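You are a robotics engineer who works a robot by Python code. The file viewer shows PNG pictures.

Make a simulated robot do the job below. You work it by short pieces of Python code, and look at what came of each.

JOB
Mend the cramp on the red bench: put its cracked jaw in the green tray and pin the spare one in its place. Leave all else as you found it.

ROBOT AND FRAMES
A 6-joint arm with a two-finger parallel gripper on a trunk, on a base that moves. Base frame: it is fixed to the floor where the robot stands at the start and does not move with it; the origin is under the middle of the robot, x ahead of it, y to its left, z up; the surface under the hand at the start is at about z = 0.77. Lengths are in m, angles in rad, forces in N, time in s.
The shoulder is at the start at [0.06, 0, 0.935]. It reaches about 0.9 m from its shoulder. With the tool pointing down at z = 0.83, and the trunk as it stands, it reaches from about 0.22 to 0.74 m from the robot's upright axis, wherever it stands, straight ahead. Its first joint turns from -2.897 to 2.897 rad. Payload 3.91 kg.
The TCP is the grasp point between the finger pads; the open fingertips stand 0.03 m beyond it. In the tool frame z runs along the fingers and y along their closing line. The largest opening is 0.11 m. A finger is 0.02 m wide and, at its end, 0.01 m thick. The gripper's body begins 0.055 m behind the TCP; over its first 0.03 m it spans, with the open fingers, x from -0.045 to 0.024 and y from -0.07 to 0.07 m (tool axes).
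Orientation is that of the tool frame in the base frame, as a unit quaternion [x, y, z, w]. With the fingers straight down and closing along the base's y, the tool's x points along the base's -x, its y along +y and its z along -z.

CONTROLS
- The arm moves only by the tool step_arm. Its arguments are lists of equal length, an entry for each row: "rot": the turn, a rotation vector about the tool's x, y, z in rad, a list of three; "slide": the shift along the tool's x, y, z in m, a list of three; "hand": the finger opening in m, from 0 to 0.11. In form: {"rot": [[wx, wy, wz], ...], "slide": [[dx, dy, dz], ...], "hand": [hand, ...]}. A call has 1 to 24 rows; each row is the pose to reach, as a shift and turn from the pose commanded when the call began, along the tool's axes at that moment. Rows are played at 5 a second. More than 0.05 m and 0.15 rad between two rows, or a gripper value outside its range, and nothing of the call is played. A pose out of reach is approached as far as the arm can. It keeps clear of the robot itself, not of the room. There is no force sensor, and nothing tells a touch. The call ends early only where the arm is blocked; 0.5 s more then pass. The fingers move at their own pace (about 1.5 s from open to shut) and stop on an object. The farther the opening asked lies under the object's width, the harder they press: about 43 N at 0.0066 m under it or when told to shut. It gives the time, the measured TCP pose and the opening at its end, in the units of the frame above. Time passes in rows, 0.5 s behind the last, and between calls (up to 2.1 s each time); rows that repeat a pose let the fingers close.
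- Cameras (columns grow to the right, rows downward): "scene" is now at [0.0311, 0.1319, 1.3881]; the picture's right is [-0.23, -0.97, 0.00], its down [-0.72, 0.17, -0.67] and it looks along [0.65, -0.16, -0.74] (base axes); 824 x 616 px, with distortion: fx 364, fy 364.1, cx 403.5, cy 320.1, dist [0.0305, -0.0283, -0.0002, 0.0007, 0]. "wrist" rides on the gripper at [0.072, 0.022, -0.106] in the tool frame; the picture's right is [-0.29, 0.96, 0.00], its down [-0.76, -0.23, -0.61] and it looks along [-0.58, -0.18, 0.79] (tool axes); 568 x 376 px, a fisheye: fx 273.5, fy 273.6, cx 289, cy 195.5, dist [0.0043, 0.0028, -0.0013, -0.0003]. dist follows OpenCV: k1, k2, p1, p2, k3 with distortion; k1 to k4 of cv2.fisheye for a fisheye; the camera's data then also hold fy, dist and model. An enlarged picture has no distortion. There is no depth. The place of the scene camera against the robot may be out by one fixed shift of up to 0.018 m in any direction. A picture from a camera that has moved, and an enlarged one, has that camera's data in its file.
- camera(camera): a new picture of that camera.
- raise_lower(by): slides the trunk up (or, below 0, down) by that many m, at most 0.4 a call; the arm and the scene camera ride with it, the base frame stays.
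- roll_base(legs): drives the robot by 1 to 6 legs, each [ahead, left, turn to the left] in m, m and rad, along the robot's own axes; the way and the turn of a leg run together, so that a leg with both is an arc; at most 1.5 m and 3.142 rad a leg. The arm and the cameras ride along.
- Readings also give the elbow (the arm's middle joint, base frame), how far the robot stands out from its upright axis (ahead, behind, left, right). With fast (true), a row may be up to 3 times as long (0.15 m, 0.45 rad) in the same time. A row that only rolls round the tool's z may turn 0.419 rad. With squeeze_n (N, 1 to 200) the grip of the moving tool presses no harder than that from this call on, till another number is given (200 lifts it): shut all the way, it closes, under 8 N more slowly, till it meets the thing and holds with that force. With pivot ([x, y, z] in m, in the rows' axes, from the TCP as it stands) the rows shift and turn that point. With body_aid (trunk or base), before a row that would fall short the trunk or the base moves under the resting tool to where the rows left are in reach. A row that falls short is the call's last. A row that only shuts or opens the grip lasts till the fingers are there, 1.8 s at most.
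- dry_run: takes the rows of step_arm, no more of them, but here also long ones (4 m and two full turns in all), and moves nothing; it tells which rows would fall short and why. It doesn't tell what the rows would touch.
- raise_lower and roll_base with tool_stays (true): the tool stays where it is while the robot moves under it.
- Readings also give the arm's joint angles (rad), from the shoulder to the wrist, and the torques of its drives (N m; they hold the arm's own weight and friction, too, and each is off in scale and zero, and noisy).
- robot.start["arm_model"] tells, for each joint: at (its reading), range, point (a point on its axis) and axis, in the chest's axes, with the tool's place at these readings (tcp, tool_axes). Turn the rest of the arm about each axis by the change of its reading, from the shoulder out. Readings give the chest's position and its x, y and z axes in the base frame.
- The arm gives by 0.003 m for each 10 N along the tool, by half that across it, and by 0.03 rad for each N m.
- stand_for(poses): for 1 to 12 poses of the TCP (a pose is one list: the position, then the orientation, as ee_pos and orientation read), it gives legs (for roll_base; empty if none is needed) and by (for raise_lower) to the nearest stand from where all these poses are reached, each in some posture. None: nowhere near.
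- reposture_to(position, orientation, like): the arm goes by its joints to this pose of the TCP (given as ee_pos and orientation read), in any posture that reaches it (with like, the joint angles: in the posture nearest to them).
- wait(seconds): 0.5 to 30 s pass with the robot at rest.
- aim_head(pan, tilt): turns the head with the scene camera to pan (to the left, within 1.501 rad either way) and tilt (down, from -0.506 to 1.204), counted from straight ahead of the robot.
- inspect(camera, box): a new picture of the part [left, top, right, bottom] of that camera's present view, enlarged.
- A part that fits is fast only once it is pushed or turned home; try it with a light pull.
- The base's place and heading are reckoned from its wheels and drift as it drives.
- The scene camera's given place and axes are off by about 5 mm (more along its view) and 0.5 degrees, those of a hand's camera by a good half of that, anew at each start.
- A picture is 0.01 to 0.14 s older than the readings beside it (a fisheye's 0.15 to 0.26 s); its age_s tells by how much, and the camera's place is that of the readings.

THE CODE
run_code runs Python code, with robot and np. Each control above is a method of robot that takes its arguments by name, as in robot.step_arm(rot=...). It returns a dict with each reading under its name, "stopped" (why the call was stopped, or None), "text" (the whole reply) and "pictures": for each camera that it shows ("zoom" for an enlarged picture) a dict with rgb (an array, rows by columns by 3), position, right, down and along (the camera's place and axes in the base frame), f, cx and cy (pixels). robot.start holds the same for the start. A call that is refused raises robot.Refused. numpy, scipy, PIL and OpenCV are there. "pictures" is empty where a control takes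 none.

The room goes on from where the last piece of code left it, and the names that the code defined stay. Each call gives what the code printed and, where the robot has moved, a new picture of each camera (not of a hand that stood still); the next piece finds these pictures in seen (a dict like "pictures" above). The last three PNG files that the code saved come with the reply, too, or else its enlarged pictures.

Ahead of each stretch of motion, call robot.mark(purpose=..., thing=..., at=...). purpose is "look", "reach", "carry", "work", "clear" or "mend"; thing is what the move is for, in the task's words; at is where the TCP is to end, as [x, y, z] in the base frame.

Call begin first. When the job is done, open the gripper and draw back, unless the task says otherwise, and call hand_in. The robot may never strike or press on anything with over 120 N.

Request:
begin()

```text
The code runs in /workdir/runs/start0.
time: 0.0
ee_pos: [0.3637, 0.162, 1.0315]
orientation: [-0.001, 1.0, 0.0, 0.0]
opening: 0.1102
joint angles: [-0.487, 0.115, 0.0, 1.555, 0.0, 1.47, 0.487]
joint torques: [-0.08, -12.09, -0.03, -5.31, 0.1, -0.01, 0.0]
elbow: [0.0716, 0.0049, 1.2992]
trunk travel left (down, up): [-0.375, 0.215]
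robot x, y, heading: [0.0016, -0.0029, 0.001]
stands out: [0.416, 0.296, 0.296, 0.296]
chest position: [0.0004, 0.0004, 0.935]
chest axes: [[1.0, 0.0, -0.0002], [0.0, 1.0, -0.0007], [0.0002, 0.0007, 1.0]]
head pan, tilt: [-0.236, 0.836]
at 0 s; pictures: scene, wrist
```

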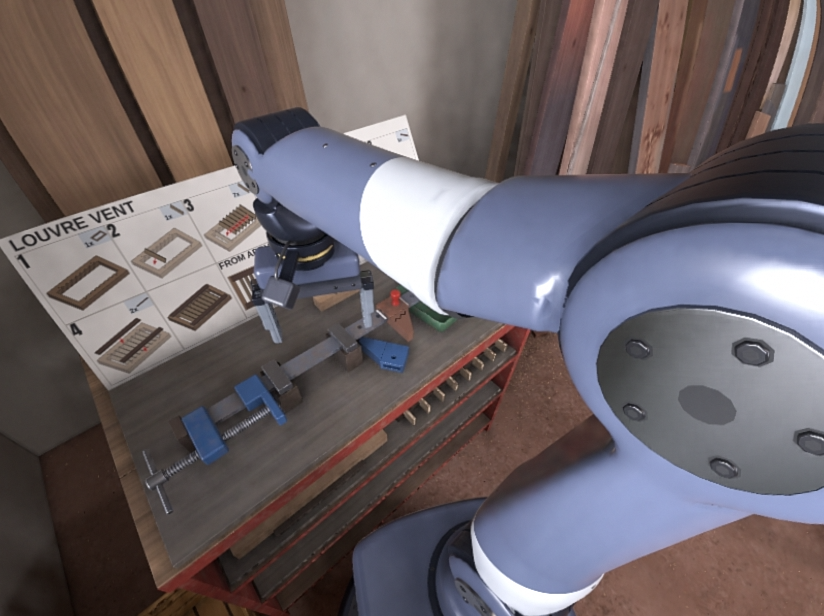

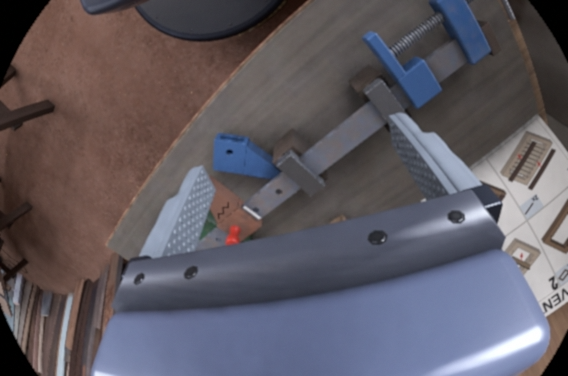

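```python
import json
from PIL import Image
print({k:(v if k not in('pictures','text') else None) for k,v in robot.start.items()})
for k,p in robot.start['pictures'].items():
    print(k,{a:b for a,b in p.items() if a!='rgb'})
r=robot.inspect(camera='scene',box=[310,260,470,380]); Image.fromarray(r['pictures']['zoom']['rgb']).save('a.png'); z1=r['pictures']['zoom']
print({a:b for a,b in z1.items() if a!='rgb'}, z1['rgb'].shape)
r=robot.inspect(camera='wrist',box=[180,110,360,260]); Image.fromarray(r['pictures']['zoom']['rgb']).save('b.png'); z2=r['pictures']['zoom']
r=robot.inspect(camera='scene',box=[110,260,470,530]); Image.fromarray(r['pictures']['zoom']['rgb']).save('c.png'); z3=r['pictures']['zoom']
```

```text
{'stopped': None, 'text': None, 'time': 0.0, 'ee_pos': [0.3637, 0.162, 1.0315], 'orientation': [-0.001, 1.0, 0.0, 0.0], 'opening': 0.1102, 'joint angles': [-0.487, 0.115, 0.0, 1.555, 0.0, 1.47, 0.487], 'joint torques': [-0.08, -12.09, -0.03, -5.31, 0.1, -0.01, 0.0], 'elbow': [0.0716, 0.0049, 1.2992], 'trunk travel left (down, up)': [-0.375, 0.215], 'robot x, y, heading': [0.0016, -0.0029, 0.001], 'stands out': [0.416, 0.296, 0.296, 0.296], 'chest position': [0.0004, 0.0004, 0.935], 'chest axes': [[1.0, 0.0, -0.0002], [0.0, 1.0, -0.0007], [0.0002, 0.0007, 1.0]], 'head pan, tilt': [-0.236, 0.836], 'pictures': None, 'arm_model': {'at': [-0.4866, 0.11572, 0.0, 1.55526, -0.00017, 1.47044, 0.4866], 'range': [[-2.86234, 2.86234], [-1.46608, 2.05949], [0.0, 0.0], [0.03491, 2.6529], [-2.86234, 2.86234], [-2.00713, 2.00713], [-3.00197, 3.00197]], 'point': [[0.0598, -0.0005, -0.1655], [0.0598, -0.0007, 0.0002], [0.0709, 0.0052, 0.1086], [0.0706, 0.0048, 0.3652], [0.1625, 0.0535, 0.3246], [0.3634, 0.1598, 0.3019], [0.3634, 0.1598, 0.2319]], 'axis': [[0.0002, 0.0007, -1.0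], [-0.4676, 0.8839, 0.0005], [0.0, 0.0, 0.0], [-0.4676, 0.8839, 0.0005], [0.8795, 0.4653, -0.0996], [-0.4676, 0.8839, 0.0004], [0.0003, 0.0006, -1.0]], 'slides': [False, False, False, False, False, False, False], 'tcp': [0.3635, 0.1599, 0.0969], 'tool_axes': [[-1.0, 0.0, -0.0003], [0.0, 1.0, 0.0006], [0.0003, 0.0006, -1.0]]}}
scene {'position': array([0.0311, 0.1319, 1.3881]), 'right': array([-2.338e-01, -9.723e-01,  7.000e-04]), 'down': array([-0.721 ,  0.1728, -0.671 ]), 'along': array([ 0.6523, -0.1574, -0.7414]), 'f': 364.0, 'cx': 403.5, 'cy': 320.1, 'fy': 364.1, 'dist': array([ 0.0305, -0.0283, -0.0002,  0.0007,  0.    ]), 'model': 'radial', 'age_s': 0.04}
wrist {'position': array([0.2917, 0.1826, 1.1373]), 'right': array([ 2.897e-01,  9.571e-01, -5.000e-04]), 'down': array([ 0.7603, -0.2299,  0.6075]), 'along': array([ 0.5813, -0.1764, -0.7944]), 'f': 273.5, 'cx': 289.0, 'cy': 195.5, 'fy': 273.6, 'dist': array([ 0.0043,  0.0028, -0.0013, -0.0003]), 'model': 'fisheye', 'age_s': 0.208}
{'position': array([0.0311, 0.1319, 1.3881]), 'right': array([-2.338e-01, -9.723e-01,  7.000e-04]), 'down': array([-0.721 ,  0.1728, -0.671 ]), 'along': array([ 0.6523, -0.1574, -0.7414]), 'f': 1863.2, 'cx': 481.0, 'cy': 307.1, 'age_s': 0.04} (613, 824, 3)
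at 0 s; pictures: a.png, b.png, c.png
```

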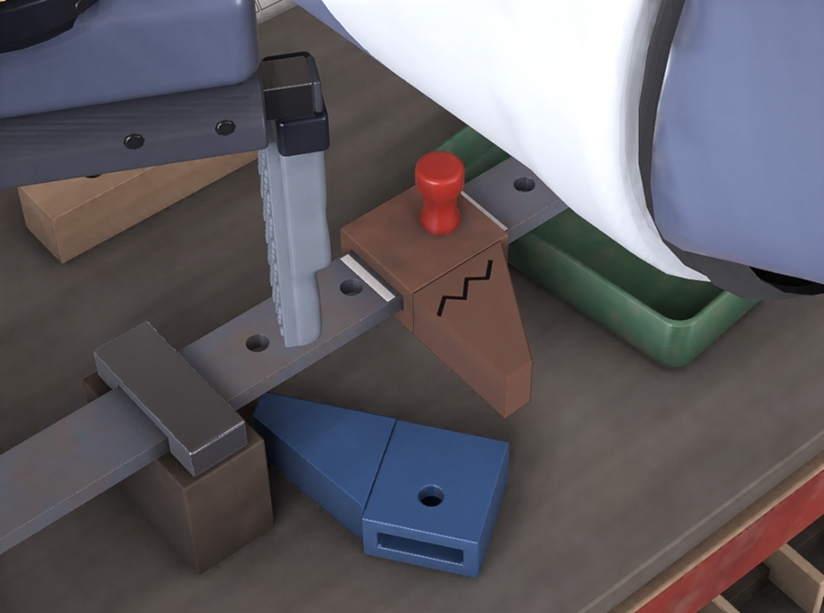

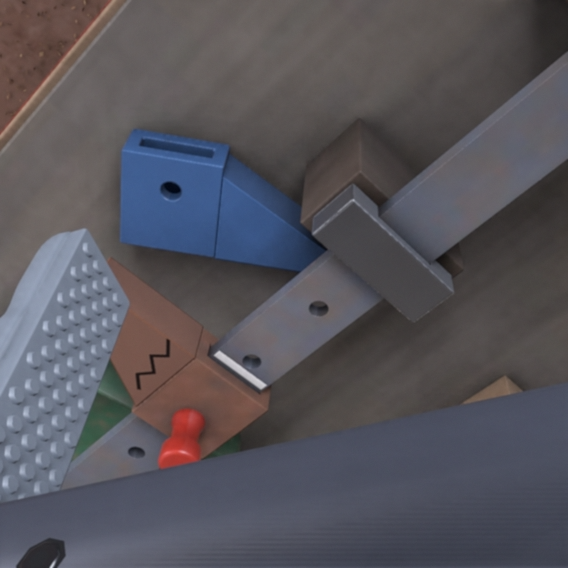

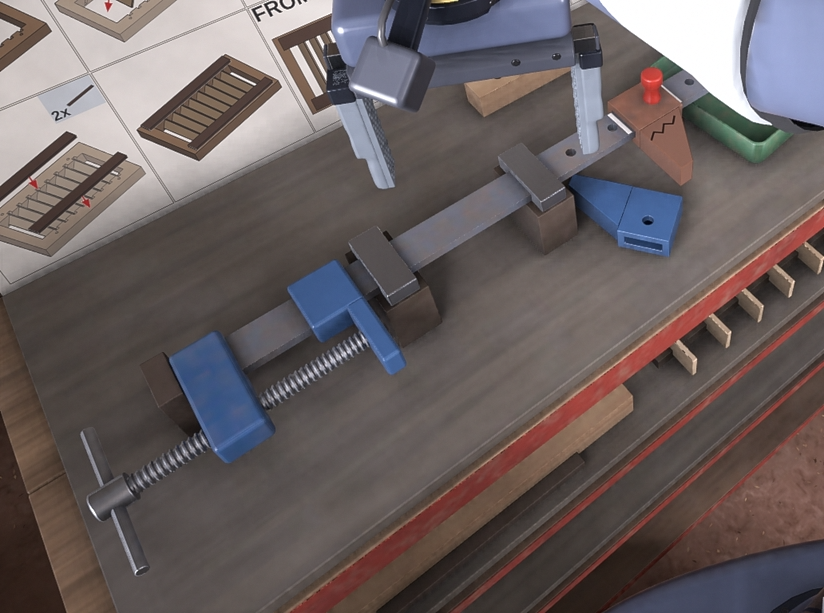

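```python
import cv2
from scipy.spatial.transform import Rotation as Rot
def ray(p,u,v):
    if 'dist' in p and p.get('model') is not None:
        K=np.array([[p['f'],0,p['cx']],[0,p.get('fy',p['f']),p['cy']],[0,0,1.]])
        pt=np.array([[[u,v]]],float)
        if p['model']=='fisheye': x,y=cv2.fisheye.undistortPoints(pt,K,np.array(p['dist'],float))[0,0]
        else: x,y=cv2.undistortPoints(pt,K,np.array(p['dist'],float))[0,0]
    else:
        x=(u-p['cx'])/p['f']; y=(v-p['cy'])/p['f']
    d=x*np.array(p['right'])+y*np.array(p['down'])+np.array(p['along'])
    return np.array(p['position'],float),d/np.linalg.norm(d)
def onz(p,u,v,z):
    o,d=ray(p,u,v); return o+d*(z-o[2])/d[2]
def tri(*obs):
    A=np.zeros((3,3));b=np.zeros(3);R=[]
    for p,u,v in obs:
        o,d=ray(p,u,v);M=np.eye(3)-np.outer(d,d);A+=M;b+=M@o;R.append((o,M))
    X=np.linalg.solve(A,b)
    return X,[round(float(np.linalg.norm(M@(X-o))),4) for o,M in R]
def proj(p,X):
    X=np.atleast_2d(X)-np.array(p['position'])
    c=np.stack([X@p['right'],X@p['down'],X@p['along']],1)
    if 'dist' in p and p.get('model') is not None:
        K=np.array([[p['f'],0,p['cx']],[0,p.get('fy',p['f']),p['cy']],[0,0,1.]])
        if p['model']=='fisheye': return cv2.fisheye.projectPoints(c[None],np.zeros(3),np.zeros(3),K,np.array(p['dist'],float))[0][0]
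        return cv2.projectPoints(c,np.zeros(3),np.zeros(3),K,np.array(p['dist'],float))[0][:,0]
    return np.stack([c[:,0]/c[:,2]*p['f']+p['cx'],c[:,1]/c[:,2]*p['f']+p['cy']],1)
def zoom(cam,box,name=None):
    p=robot.inspect(camera=cam,box=[int(b) for b in box])['pictures']['zoom']
    if name: Image.fromarray(p['rgb']).save(name)
    return p
np.set_printoptions(precision=4,suppress=True)
print({a:b for a,b in z2.items() if a!='rgb'})
for n,a,b in [('spare hole',(431,495),(171,189)),('hole1',(257,342),(318,308)),('hole2',(351,287),(251,361)),('hole4',(524,184),(136,452)),
  ('spare c slot-left',(364,516),(229,146)),('spare c far-left',(397,420),(215,258)),('spare far right',(509,443),(121,241)),('spare slot right',(479,541),(123,151)),
  ('jaw c1',(341,229),(269,393)),('jaw c2',(413,288),(209,346)),('jaw c3',(504,239),(134,407)),('strap',(95,351),(453,291)),('strap2',(150,322),(416,321))]:
    print(n,*tri((z1,*a),(z2,*b)))
za=zoom('scene',[365,275,445,350],'a.png')
zb=zoom('scene',[345,320,425,380],'b.png')
```

```text
{'position': array([0.2917, 0.1826, 1.1373]), 'right': array([ 0.2897,  0.9571, -0.0005]), 'down': array([ 0.7603, -0.2299,  0.6075]), 'along': array([ 0.5813, -0.1764, -0.7944]), 'f': 799.2, 'cx': 348.3, 'cy': 318.9, 'age_s': 0.208}
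spare hole [0.432  0.0566 0.8279] [0.005, 0.005]
hole1 [0.4833 0.1093 0.8702] [0.0052, 0.0052]
hole2 [0.5107 0.0685 0.8604] [0.0052, 0.0052]
hole4 [ 0.5578 -0.0134  0.8524] [0.0051, 0.0051]
spare c slot-left [0.4181 0.0876 0.8389] [0.0092, 0.0092]
spare c far-left [0.4729 0.0604 0.824 ] [0.0045, 0.0045]
spare far right [0.4534 0.0208 0.8214] [0.0049, 0.0049]
spare slot right [0.4106 0.0434 0.8244] [0.0047, 0.0047]
jaw c1 [0.5345 0.0683 0.863 ] [0.0091, 0.0091]
jaw c2 [0.5068 0.0467 0.8526] [0.0094, 0.0094]
jaw c3 [0.5217 0.0047 0.8605] [0.0051, 0.0051]
strap [0.4685 0.1664 0.8992] [0.0047, 0.0047]
strap2 [0.4997 0.1468 0.8731] [0.0055, 0.0055]
at 0 s; pictures: a.png, b.png
```

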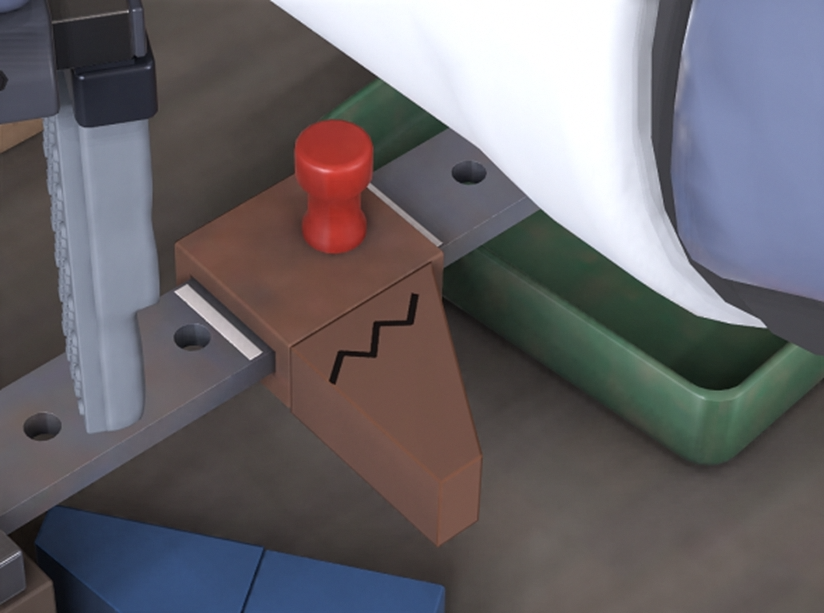

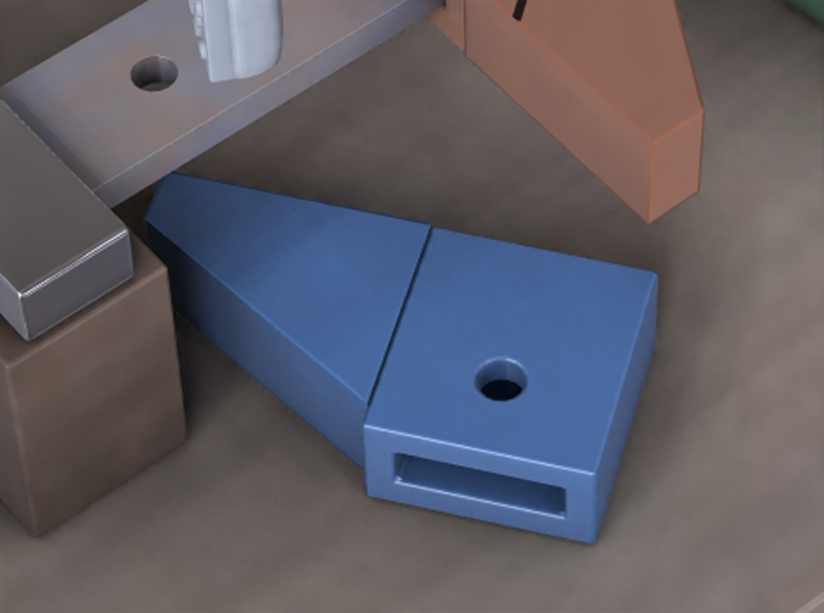

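```python
for n,u,v in [('bot slot-left',368,496),('bot slot-right',594,543)]:
    print(n,onz(zb,u,v,0.77))
for zt in (0.79,0.795):
  P={}
  for n,u,v in [('slot-left',365,426),('slot-right',595,472),('far-right',657,273),('far-left',431,227),('tipfar',169,173),('tipnear',146,219),('hole',501,378),('horn root near',367,403)]:
    P[n]=onz(zb,u,v,zt); print(n,P[n])
  d=lambda a,b:round(np.linalg.norm(P[a]-P[b]),4)
  print(d('slot-left','slot-right'),d('slot-right','far-right'),d('far-right','tipfar'),d('tipfar','tipnear'))
for n,u,v in [('hole',171,189),('far-left',215,258),('far-right',121,241),('slot-left',224,166),('slot-right',122,151)]:
    print(n,onz(z2,u,v,0.79))
print(proj(z3,[[0.3637,0.162+0.055,1.0015],[0.3637,0.162-0.055,1.0015]]))
zc=zoom('scene',[240,270,390,360],'a.png')
zd=zoom('wrist',[120,80,500,300],'b.png')
```

```text
bot slot-left [0.4561 0.0771 0.77  ]
bot slot-right [0.4347 0.0358 0.77  ]
slot-left [0.4587 0.0762 0.79  ]
slot-right [0.4376 0.0349 0.79  ]
far-right [0.4822 0.0113 0.79  ]
far-left [0.5046 0.0535 0.79  ]
tipfar [0.5314 0.1035 0.79  ]
tipnear [0.5203 0.11   0.79  ]
hole [0.4639 0.0478 0.79  ]
horn root near [0.4641 0.0748 0.79  ]
0.0464 0.0505 0.1045 0.0128
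slot-left [0.4552 0.0767 0.795 ]
slot-right [0.4342 0.0357 0.795 ]
far-right [0.4784 0.0123 0.795 ]
far-left [0.5006 0.0541 0.795 ]
tipfar [0.5272 0.1037 0.795 ]
tipnear [0.5162 0.1102 0.795 ]
hole [0.4603 0.0485 0.795 ]
horn root near [0.4605 0.0753 0.795 ]
0.0461 0.0501 0.1036 0.0127
hole [0.4447 0.046  0.79  ]
far-left [0.488 0.051 0.79 ]
far-right [0.4646 0.0092 0.79  ]
slot-left [0.4408 0.0753 0.79  ]
slot-right [0.4196 0.0322 0.79  ]
[[398.4911 194.3397]
 [582.2087 161.3584]]
at 0 s; pictures: a.png, b.png
```

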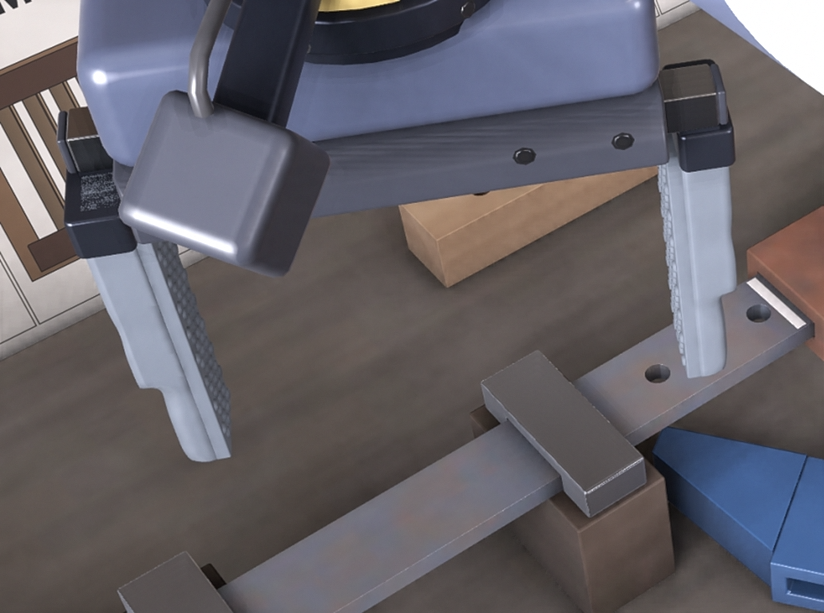

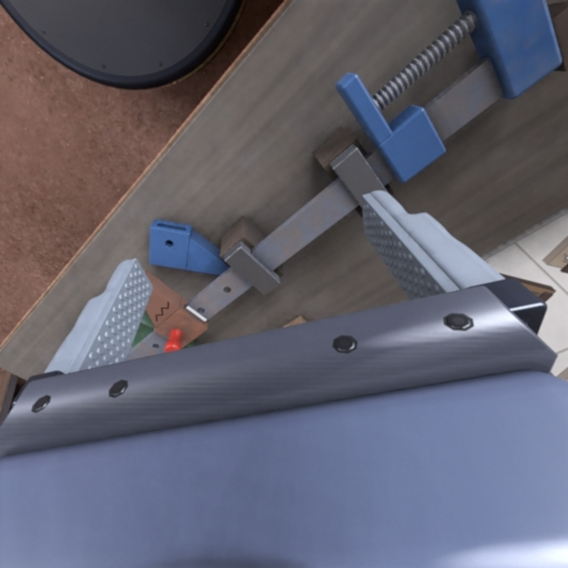

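```python
def vert(p,top,bot,zb_):
    B=onz(p,*bot,zb_); o,d=ray(p,*top)
    t=((B-o)[:2]@d[:2])/(d[:2]@d[:2]); return B,o+t*d
print(vert(z1,(187,487),(200,572),0.77))
print(vert(z1,(264,441),(273,524),0.77))
print(vert(zb,(365,426),(368,496),0.77),vert(zb,(595,472),(594,543),0.77))
for z in (0.82,0.826,0.832):
    print(z)
    H=[onz(z1,u,v,z) for u,v in [(257,342),(351,287),(524,184)]]
    W=[onz(z2,u,v,z) for u,v in [(318,308),(251,361),(136,452)]]
    for h,w in zip(H,W): print(h,w)
    for A in (H,W): dd=A[0]-A[2]; print(np.degrees(np.arctan2(dd[1],dd[0])),np.linalg.norm(dd),np.linalg.norm(A[0]-A[1]))
print('pin base',onz(za,334,236,0.834),onz(z2,188,420,0.834))
print(vert(za,(333,146),(335,236),0.834))
print('block',[onz(zc,u,v,0.77) for u,v in [(447,287),(410,250)]],vert(zc,(437,242),(447,287),0.77))
```

```text
(array([0.4632, 0.1421, 0.77  ]), array([0.4632, 0.1408, 0.8258]))
(array([0.4794, 0.1102, 0.77  ]), array([0.4794, 0.1092, 0.8241]))
(array([0.4561, 0.0771, 0.77  ]), array([0.456 , 0.0766, 0.7938])) (array([0.4347, 0.0358, 0.77  ]), array([0.4346, 0.0356, 0.7943]))
0.82
[0.5335 0.1038 0.82  ] [0.5131 0.0998 0.82  ]
[0.5545 0.0612 0.82  ] [0.5356 0.0556 0.82  ]
[ 0.5972 -0.024   0.82  ] [ 0.5806 -0.0321  0.82  ]
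116.46231032366939 0.1427517793983269 0.04751444291364925
117.11368162609995 0.14811932842478398 0.049569568781832433
0.826
[0.5282 0.1041 0.826 ] [0.5089 0.1013 0.826 ]
[0.5489 0.0619 0.826 ] [0.531 0.058 0.826]
[ 0.5912 -0.0223  0.826 ] [ 0.5751 -0.028   0.826 ]
116.46231032366936 0.1412441035025516 0.04701261813371277
117.11368162609999 0.14531845867833362 0.048632230576061905
0.832
[0.5229 0.1044 0.832 ] [0.5047 0.1029 0.832 ]
[0.5434 0.0627 0.832 ] [0.5264 0.0604 0.832 ]
[ 0.5852 -0.0207  0.832 ] [ 0.5696 -0.024   0.832 ]
116.46231032366933 0.13973642760677626 0.04651079335377633
117.11368162609998 0.14251758893188324 0.047694892370291335
pin base [0.5681 0.02   0.834 ] [0.5535 0.0146 0.834 ]
(array([0.568 , 0.0198, 0.834 ]), array([0.568 , 0.0198, 0.8664]))
block [array([0.646 , 0.1806, 0.77  ]), array([0.6719, 0.1942, 0.77  ])] (array([0.646 , 0.1806, 0.77  ]), array([0.646 , 0.1802, 0.797 ]))
at 0 s; pictures: none, as the robot has not moved
```

```python
R0=Rot.from_quat([0,1,0,0])
def RZ(deg): return Rot.from_euler('z',deg,degrees=True)*R0
S={'p':np.array(robot.start['ee_pos']),'R':Rot.from_quat(robot.start['orientation']),'h':0.11}
LOG=[]
def rows_for(poses):
    rot=[];sl=[];hd=[]
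    for p,R,h in poses:
        rot.append((S['R'].inv()*R).as_rotvec().tolist()); sl.append(S['R'].inv().apply(np.array(p)-S['p']).tolist()); hd.append(float(h))
    return dict(rot=rot,slide=sl,hand=hd)
def show(r):
    R=Rot.from_quat(r['orientation']); e=(R*R0.inv()).as_euler('xyz',degrees=True)
    print('t',r['time'],'pos',r['ee_pos'],'err mm',np.round((np.array(r['ee_pos'])-S['p'])*1000,1),'rpy',np.round(e,2),'open',r['opening'],'stopped',r['stopped'])
    print('   q',r['joint angles'],'tau',r['joint torques'],'chest z',r['chest position'][2])
def play(poses,**kw):
    r=robot.step_arm(**rows_for(poses),**kw)
    if r['stopped'] is None:
        S['p'],S['R'],S['h']=np.array(poses[-1][0],float),poses[-1][1],poses[-1][2]
    else:
        print(r['text']); S['p'],S['R'],S['h']=np.array(r['ee_pos']),Rot.from_quat(r['orientation']),poses[-1][2]
    LOG.append(r); show(r); return r
def path(wps,v=0.15,w=0.55,n=None,smooth=True):
    # wps: list of (p,R,h); eased polyline with rounded corners
    P=[(S['p'],S['R'],S['h'])]+[(np.array(p,float),R,h) for p,R,h in wps]
    T=[max(np.linalg.norm(b[0]-a[0])/v,(a[1].inv()*b[1]).magnitude()/w,1e-4) for a,b in zip(P,P[1:])]
    C=np.r_[0,np.cumsum(T)]; tot=C[-1]
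    def at(t):
        t=min(max(t,0),tot); i=min(np.searchsorted(C,t,side='right')-1,len(T)-1); s=(t-C[i])/T[i]; a,b=P[i],P[i+1]
        return a[0]+(b[0]-a[0])*s, a[1]*Rot.from_rotvec((a[1].inv()*b[1]).as_rotvec()*s), a[2]+(b[2]-a[2])*s
    if n is None: n=int(min(24,max(2,np.ceil(tot*5+1.5))))
    vel=np.ones(n)
    if smooth and n>=4: vel[0]=vel[-1]=0.4
    if smooth and n>=7: vel[1]=vel[-2]=0.8
    ts=np.cumsum(vel)/vel.sum()*tot
    return [at(t) for t in ts]
def go(wps,v=0.15,w=0.55,n=None,**kw): return play(path(wps,v,w,n),**kw)
robot.mark(purpose='reach',thing='pin of the cracked jaw',at=[0.55,0.017,0.88])
r=go([([0.525,0.005,0.99],RZ(27),0.07)])
print(r['pictures'].keys())
```

```text
t 3.3 pos [0.523, 0.0034, 0.9894] err mm [-2.  -1.6 -0.6] rpy [ 0.    0.   26.82] open 0.0697 stopped None
   q [-0.007, 0.463, 0.0, 1.257, 0.0, 1.422, -0.463] tau [0.23, -21.3, 0.12, -5.02, 0.08, 0.08, 0.01] chest z 0.935
dict_keys([])
at 3 s; pictures: scene, wrist
```

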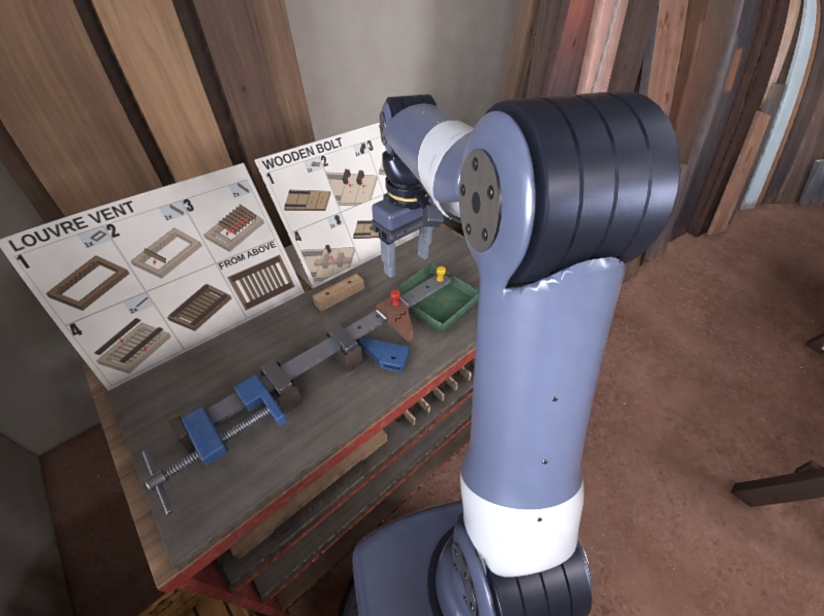

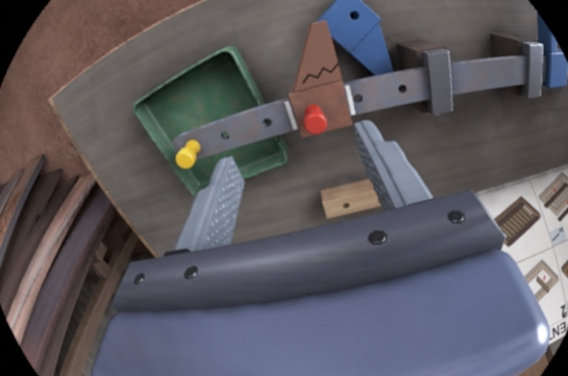

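```python
w1=seen['wrist']; s1=seen['scene']
print({a:b for a,b in w1.items() if a!='rgb'})
za=zoom('scene',[395,250,485,335],'a.png')
zb2=zoom('scene',[300,260,380,320],'b.png')
w1a=zoom('wrist',[130,30,300,200],'c.png')
```

```text
{'position': array([ 0.4509, -0.0101,  1.0965]), 'right': array([-0.1741,  0.9847,  0.0021]), 'down': array([0.7821, 0.137 , 0.6078]), 'along': array([ 0.5983,  0.1075, -0.794 ]), 'f': 273.5, 'cx': 289.0, 'cy': 195.5, 'fy': 273.6, 'dist': array([ 0.0043,  0.0028, -0.0013, -0.0003]), 'model': 'fisheye', 'age_s': 0.197}
at 3 s; pictures: a.png, b.png, c.png
```

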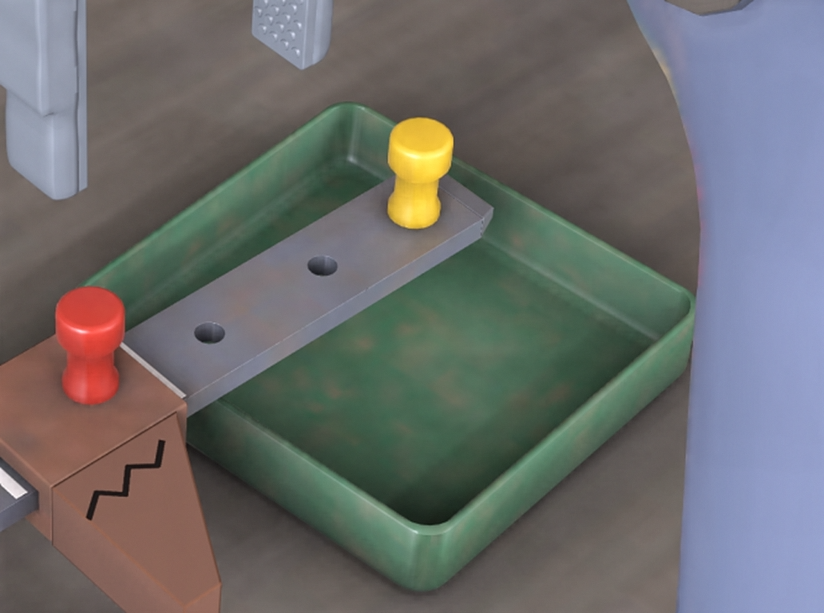

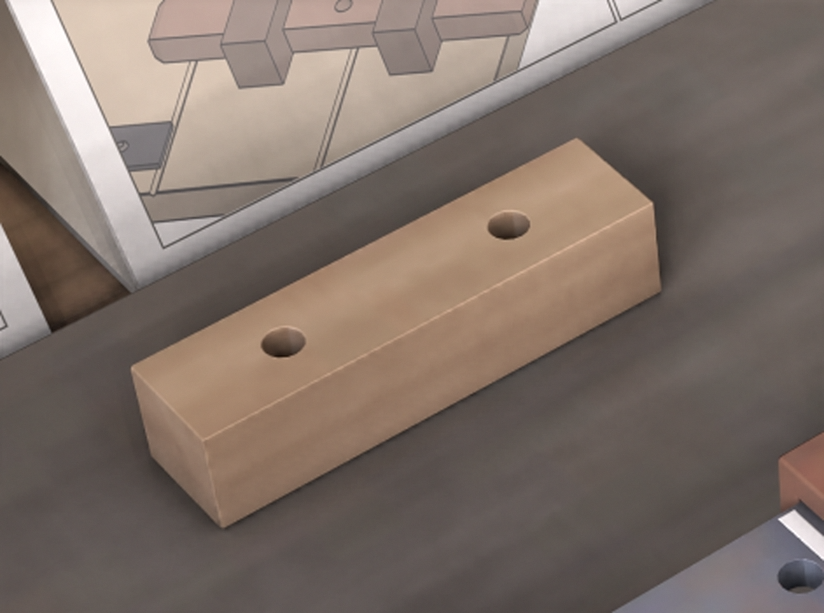

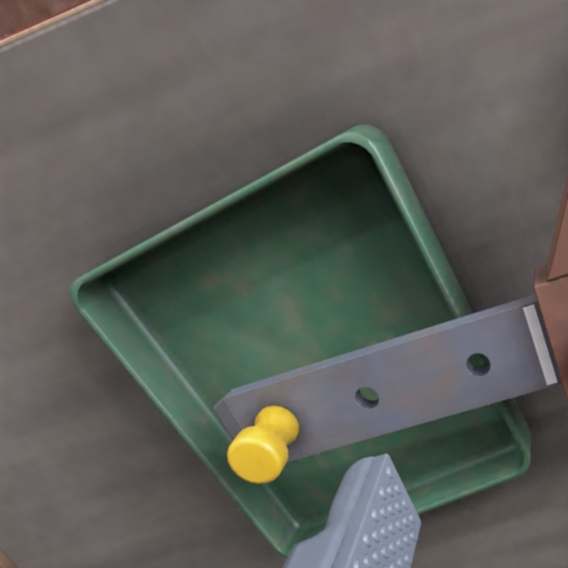

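```python
w1b=zoom('wrist',[270,0,420,150],'a.png')
w1c=zoom('wrist',[305,155,400,250],'b.png')
w1d=zoom('wrist',[380,10,568,150],'c.png')
```

```text
at 3 s; pictures: a.png, b.png, c.png
```

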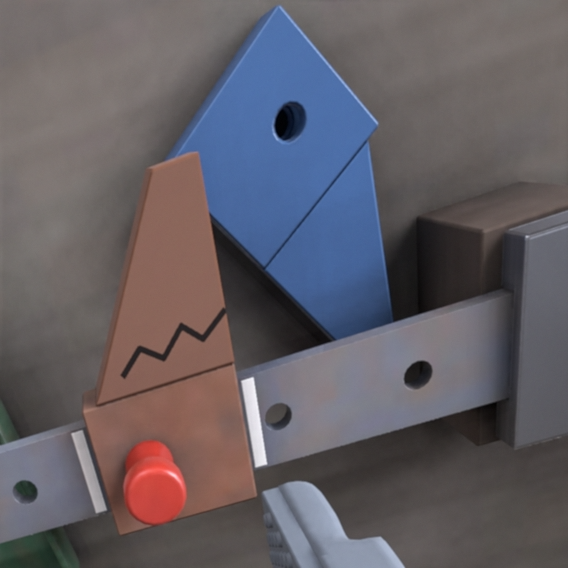

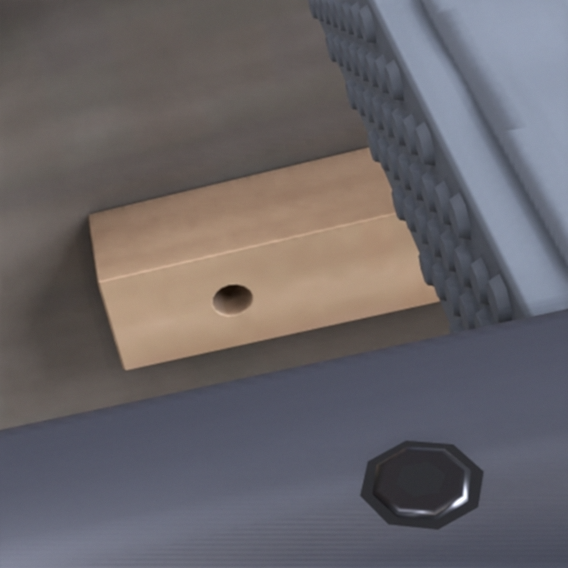

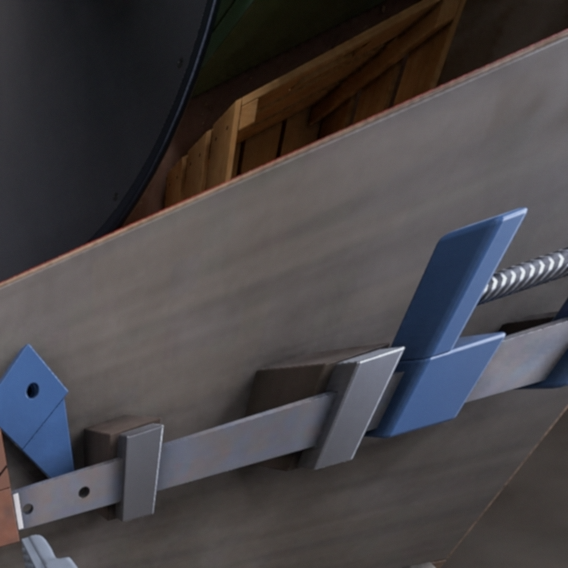

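```python
from scipy.optimize import least_squares
# observations: name, viewgroup, picture, u, v
OBS=[]
def add(g,p,**kw):
    for n,(u,v) in kw.items(): OBS.append((n,g,p,u,v))
add('W0',z2,sh=(171,189),h1=(318,308),h2=(251,361),h4=(136,452),sfl=(215,258),sfr=(121,241),ssl=(224,166),ssr=(122,151),j3=(134,407))
add('W1',w1b,sh=(289,121),ssr=(279,5),ssl=(378,124),sfl=(265,267),h1=(418,374),h2=(278,415),h4=(25,491),j1=(256,496),j2=(233,363),j3=(84,408),j4=(120,534),jt1=(199,152),jt2=(150,168),rt=(155,495))
add('W1',w1a,h4=(478,364),h5=(367,397),yt=(256,456))
add('W1',w1c,b1=(233,299),bc1=(99,281),bc2=(126,369),bb1=(90,215))
add('S',z1,h1=(257,342),h2=(351,287),j1=(341,229),j2=(413,288),j3=(504,239),jt1=(504,377),jt2=(531,361),rt=(440,166))
add('S',zb,sh=(501,378),ssl=(365,426),ssr=(595,472),sfr=(657,273),sfl=(431,227),st1=(169,173),st2=(146,219),sbl=(368,496),sbr=(594,543))
add('S',za,h4=(209,332),h5=(322,265),yt=(421,136),rt=(90,307))
add('S',zb2,b1=(508,225),b2=(283,342),bc1=(653,203),bc2=(577,138),bb1=(661,292),bc3=(205,440),bc4=(132,370))
def campose(g,p,x,G):
    Rc=np.stack([p['right'],p['down'],p['along']],1); pos=np.array(p['position'],float)
    if g[0]=='S': m=x[6:12]; return pos+m[:3], Rot.from_rotvec(m[3:]).as_matrix()@Rc
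    m=x[0:6]; e=x[12+6*G.index(g):18+6*G.index(g)]
    return pos+Rc@m[:3]+e[:3], Rot.from_rotvec(e[3:]).as_matrix()@Rc@Rot.from_rotvec(m[3:]).as_matrix()
def corr(g,p):
    q=dict(p); pos,Rc=campose(g,p,BA['x'],BA['G']) if (g[0]=='S' or g in BA['G']) else campose('N',p,np.r_[BA['x'][:12],np.zeros(6)],['N'])
    q['position']=pos; q['right'],q['down'],q['along']=Rc.T; return q
LEVEL=[['h1','h2','h4','h5'],['sh','ssl','ssr','sfr','sfl','st1','st2'],['j1','j2','j3','j4','jt1','jt2'],['b1','b2','bc1','bc2','bc3','bc4'],['sbl','sbr','bb1']]
VERT=[('ssl','sbl'),('ssr','sbr'),('bc1','bb1')]
BA={}
def bundle(verbose=True):
    N=sorted({o[0] for o in OBS}); G=sorted({o[1] for o in OBS if o[1][0]!='S'}); k=12+6*len(G)
    X0=[]
    for n in N:
        o=[o for o in OBS if o[0]==n][0]; X0.append(BA['X'][n] if n in BA.get('X',{}) else onz(o[2],o[3],o[4],0.81))
    D=[]
    for n,g,p,u,v in OBS:
        o,d=ray(p,u,v); Rc=np.stack([p['right'],p['down'],p['along']],1); D.append(Rc.T@d)
    def res(x):
        X=dict(zip(N,x[k:].reshape(-1,3))); r=[]
        for (n,g,p,u,v),d in zip(OBS,D):
            pos,Rc=campose(g,p,x,G); c=Rc.T@(X[n]-pos); c/=np.linalg.norm(c)
            r+=list(np.cross(c,d)/(0.0007 if g[0]=='S' else 0.0013))
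        r+=list(x[:3]/0.003)+list(x[3:6]/0.005)+list(x[6:9]/0.012)+list(x[9:12]/0.009)
        for i in range(len(G)): r+=list(x[12+6*i:15+6*i]/0.0007)+list(x[15+6*i:18+6*i]/0.002)
        for L in LEVEL:
            L=[a for a in L if a in X]
            if L: z=np.array([X[a][2] for a in L]); r+=list((z-z.mean())/0.0002)
        for a,b in VERT: r+=list((X[a]-X[b])[:2]/0.0003)
        r.append((X['sbl'][2]-0.77)/0.005)
        return np.array(r)
    s=least_squares(res,np.r_[np.zeros(k),np.ravel(X0)],loss='soft_l1',x_scale=0.001)
    BA.update(x=s.x[:k],G=G,X=dict(zip(N,s.x[k:].reshape(-1,3))))
    r=res(s.x)[:3*len(OBS)].reshape(-1,3)
    if verbose:
        print('wrist mount',s.x[:6],'scene',s.x[6:12]); print(dict(zip(G,np.round(s.x[12:k].reshape(-1,6)*1000,1).tolist())))
        print('bad',[(o[0],o[1],round(float(e),1)) for o,e in zip(OBS,np.linalg.norm(r,axis=1)) if e>1.5],'rms',np.sqrt((r**2).sum(1).mean()))
        for n in N: print(n,BA['X'][n])
    return BA['X']
X=bundle()
d=X['h1']-X['h5'];print(np.degrees(np.arctan2(d[1],d[0])),np.linalg.norm(d)/4)
```

```text
wrist mount [-0.0003 -0.0007  0.0012  0.0001 -0.0069 -0.0025] scene [-0.0108 -0.0002 -0.0076 -0.0028 -0.0019  0.0021]
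{'W0': [-0.0, 0.0, 0.3, -0.1, -0.3, -0.2], 'W1': [0.1, -0.0, -0.4, -0.9, 0.2, 0.1]}
bad [('sfl', 'W0', 1.7), ('j3', 'W1', 2.5), ('j2', 'S', 4.0), ('j3', 'S', 2.1)] rms 0.8771835963097252
b1 [0.6679 0.105  0.8123]
b2 [0.6412 0.1584 0.8123]
bb1 [0.6682 0.0718 0.7849]
bc1 [0.6682 0.0717 0.8123]
bc2 [0.6946 0.0853 0.8123]
bc3 [0.6144 0.1776 0.8123]
bc4 [0.6399 0.1914 0.8123]
h1 [0.492  0.1048 0.8488]
h2 [0.5122 0.0648 0.8488]
h4 [ 0.5532 -0.0151  0.8488]
h5 [ 0.5735 -0.055   0.8487]
j1 [0.5383 0.0643 0.855 ]
j2 [0.4981 0.0435 0.855 ]
j3 [0.5192 0.0012 0.8549]
j4 [0.5606 0.0208 0.855 ]
jt1 [0.4488 0.0192 0.855 ]
jt2 [0.4544 0.0072 0.855 ]
rt [0.5318 0.0245 0.8868]
sbl [0.4317 0.0781 0.7849]
sbr [0.4112 0.0382 0.7849]
sfl [0.4753 0.0558 0.8086]
sfr [0.4541 0.0156 0.8086]
sh [0.4359 0.0505 0.8086]
ssl [0.4317 0.0781 0.8086]
ssr [0.4113 0.0382 0.8086]
st1 [0.5006 0.1039 0.8086]
st2 [0.49   0.1101 0.8086]
yt [ 0.5865 -0.0868  0.8813]
117.02672910298348 0.044842797615760974
at 3 s; pictures: none, as the robot has not moved
```

```python
S['p']=S['p']+np.array([-0.001,-0.0015,0])  # start reading was a little off the commanded pose
robot.mark(purpose='reach',thing='red pin of the cracked jaw',at=[0.532,0.0245,0.892])
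r=go([([0.532,0.0245,0.925],RZ(27),0.05)],v=0.1)
```

```text
t 5.0 pos [0.5331, 0.0262, 0.9258] err mm [1.1 1.7 0.8] rpy [-0.03  0.36 26.82] open 0.0506 stopped None
   q [-0.052, 0.546, 0.0, 1.333, -0.003, 1.267, -0.417] tau [-0.01, -22.97, -0.13, -4.7, 0.03, 0.05, 0.03] chest z 0.935
at 5 s; pictures: scene, wrist
```

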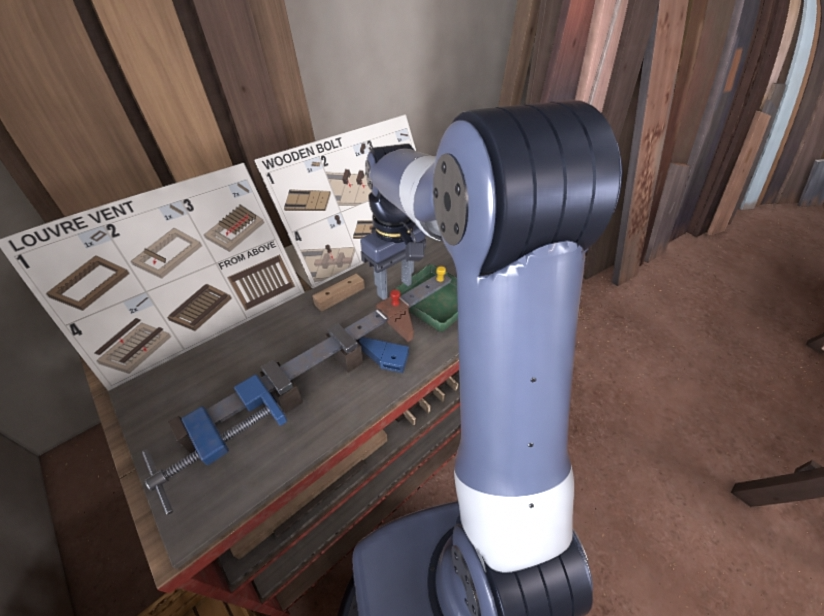

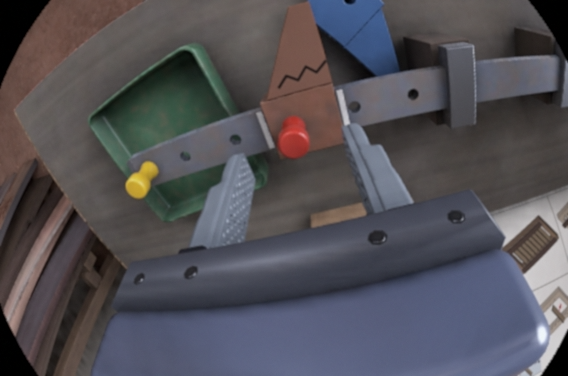

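```python
w2=seen['wrist']
w2a=zoom('wrist',[220,0,430,190],'a.png')
w2b=zoom('wrist',[110,80,270,230],'b.png')
s2a=zoom('scene',[360,255,440,345],'c.png')
```

```text
at 5 s; pictures: a.png, b.png, c.png
```

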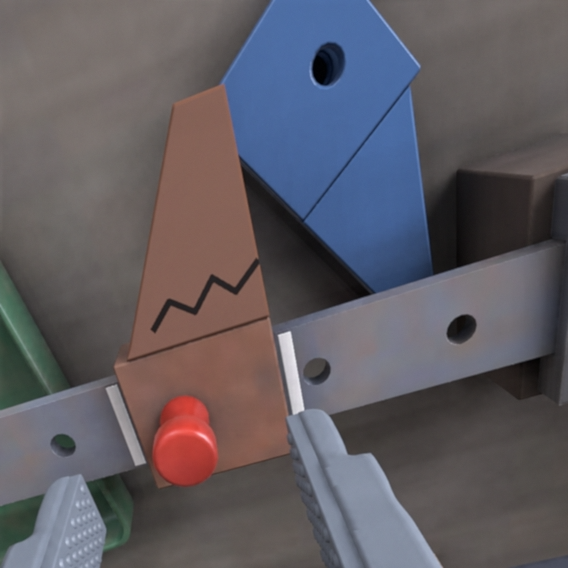

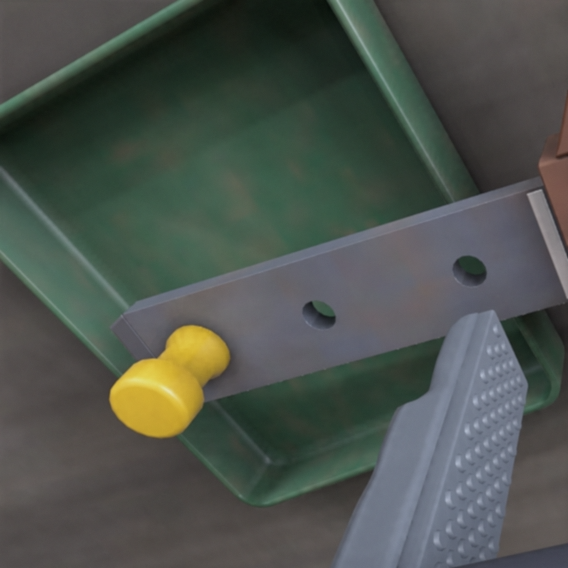

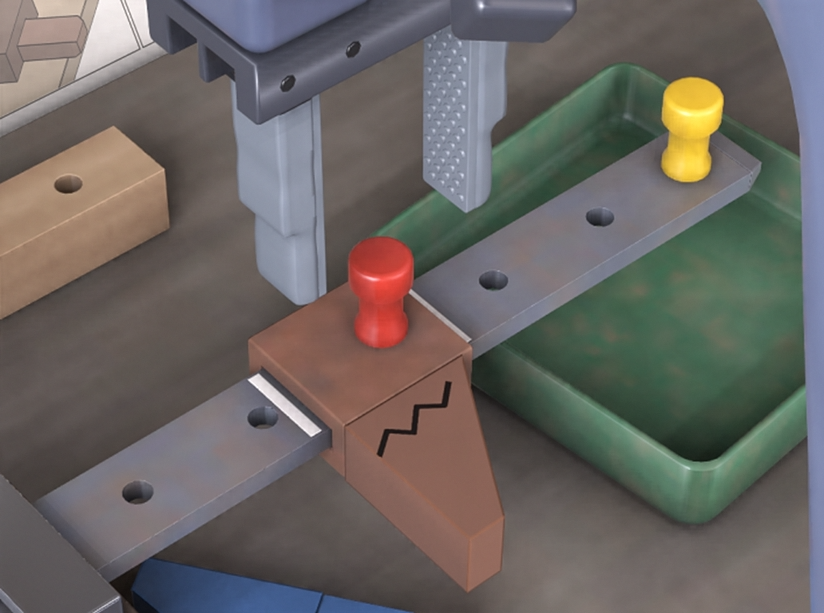

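```python
add('W2',w2a,sh=(327,64),ssl=(420,68),sfl=(304,220),h1=(461,328),h2=(316,371),h4=(63,444),j1=(291,453),j2=(269,317),j3=(116,364),j4=(160,489),jt1=(224,85),jt2=(174,105),rt=(185,457),fL=(288,417))
add('W2',w2b,h4=(470,270),h5=(319,314),yt=(150,404),fR1=(492,311),fR2=(527,385))
add('S',s2a,fR1=(467,211),fR2=(423,180),fL=(326,293),h1=(137,492),h2=(263,417),h4=(493,280),h5=(599,216),b1=(68,184),j1=(249,341),j2=(345,426),j3=(471,346),jt1=(470,538),jt2=(503,516),rt=(381,256),yt=(693,95))
OBS[:]=[o for o in OBS if not (o[2] is z1 and o[0] in('j2','j3'))]
X=bundle()
r=LOG[-1]; Rm=Rot.from_quat(r['orientation']); pm=np.array(r['ee_pos'])
for n in ('fR1','fR2','fL','rt'): print(n,Rm.inv().apply(X[n]-pm))
```

```text
wrist mount [-0.0014 -0.0009  0.001   0.0017 -0.0048 -0.0019] scene [-0.0111  0.     -0.0092 -0.0023 -0.0024  0.0008]
{'W0': [-0.1, 0.1, 0.2, -0.1, -0.1, -0.4], 'W1': [-0.1, 0.4, -0.8, -0.6, 0.7, -0.0], 'W2': [0.3, -0.5, 0.2, -0.1, -0.5, 0.3]}
bad [('sfl', 'W0', 1.7), ('j3', 'W0', 2.4), ('j1', 'W1', 2.8), ('jt2', 'W1', 1.7), ('j1', 'W2', 1.8), ('fR1', 'S', 1.7), ('fL', 'S', 4.9), ('j3', 'S', 1.9)] rms 0.9350084791863129
b1 [0.6664 0.1046 0.8124]
b2 [0.6397 0.158  0.8124]
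bb1 [0.6666 0.0716 0.7848]
bc1 [0.6666 0.0715 0.8124]
bc2 [0.6929 0.085  0.8124]
bc3 [0.613  0.1772 0.8124]
bc4 [0.6384 0.1909 0.8124]
fL [0.5103 0.047  0.8964]
fR1 [ 0.5401 -0.0042  0.8893]
fR2 [0.5598 0.0048 0.8861]
h1 [0.4911 0.1047 0.8481]
h2 [0.5115 0.0647 0.8481]
h4 [ 0.5522 -0.0152  0.8481]
h5 [ 0.5726 -0.0551  0.8481]
j1 [0.538  0.0636 0.8542]
j2 [0.4971 0.0438 0.8542]
j3 [0.5188 0.0005 0.8542]
j4 [0.5603 0.021  0.8542]
jt1 [0.448  0.0189 0.8542]
jt2 [0.4537 0.0074 0.8542]
rt [0.531  0.0245 0.8859]
sbl [0.4308 0.078  0.7848]
sbr [0.4103 0.0382 0.7848]
sfl [0.4743 0.0558 0.8083]
sfr [0.4531 0.0157 0.8082]
sh [0.4348 0.0504 0.8082]
ssl [0.4308 0.078  0.8082]
ssr [0.4103 0.0382 0.8083]
st1 [0.4997 0.1038 0.8082]
st2 [0.4891 0.11   0.8082]
yt [ 0.5869 -0.0875  0.8789]
fR1 [ 0.0072 -0.0303  0.0365]
fR2 [-0.0144 -0.0311  0.0397]
fL [0.0107 0.0289 0.0295]
rt [ 0.0024 -0.0006  0.0399]
at 5 s; pictures: none, as the robot has not moved
```

```python
for n,p,u,v in [('fR1',w2b,492,311),('fR2',w2b,527,385),('fL',w2a,288,417)]:
    o,d=ray(p,u,v); o=Rm.inv().apply(o-pm); d=Rm.inv().apply(d); print(n,o+d*(0.03-o[2])/d[2], o)
s2b=zoom('scene',[370,265,420,305],'a.png')
w2c=zoom('wrist',[200,120,280,200],'b.png')
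w2d=zoom('wrist',[320,110,400,190],'c.png')
```

```text
fR1 [ 0.009  -0.0258  0.03  ] [ 0.0723  0.0206 -0.1059]
fR2 [-0.01   -0.0255  0.03  ] [ 0.0723  0.0206 -0.1059]
fL [0.009  0.0317 0.03  ] [ 0.0723  0.0206 -0.1059]
at 5 s; pictures: a.png, b.png, c.png
```

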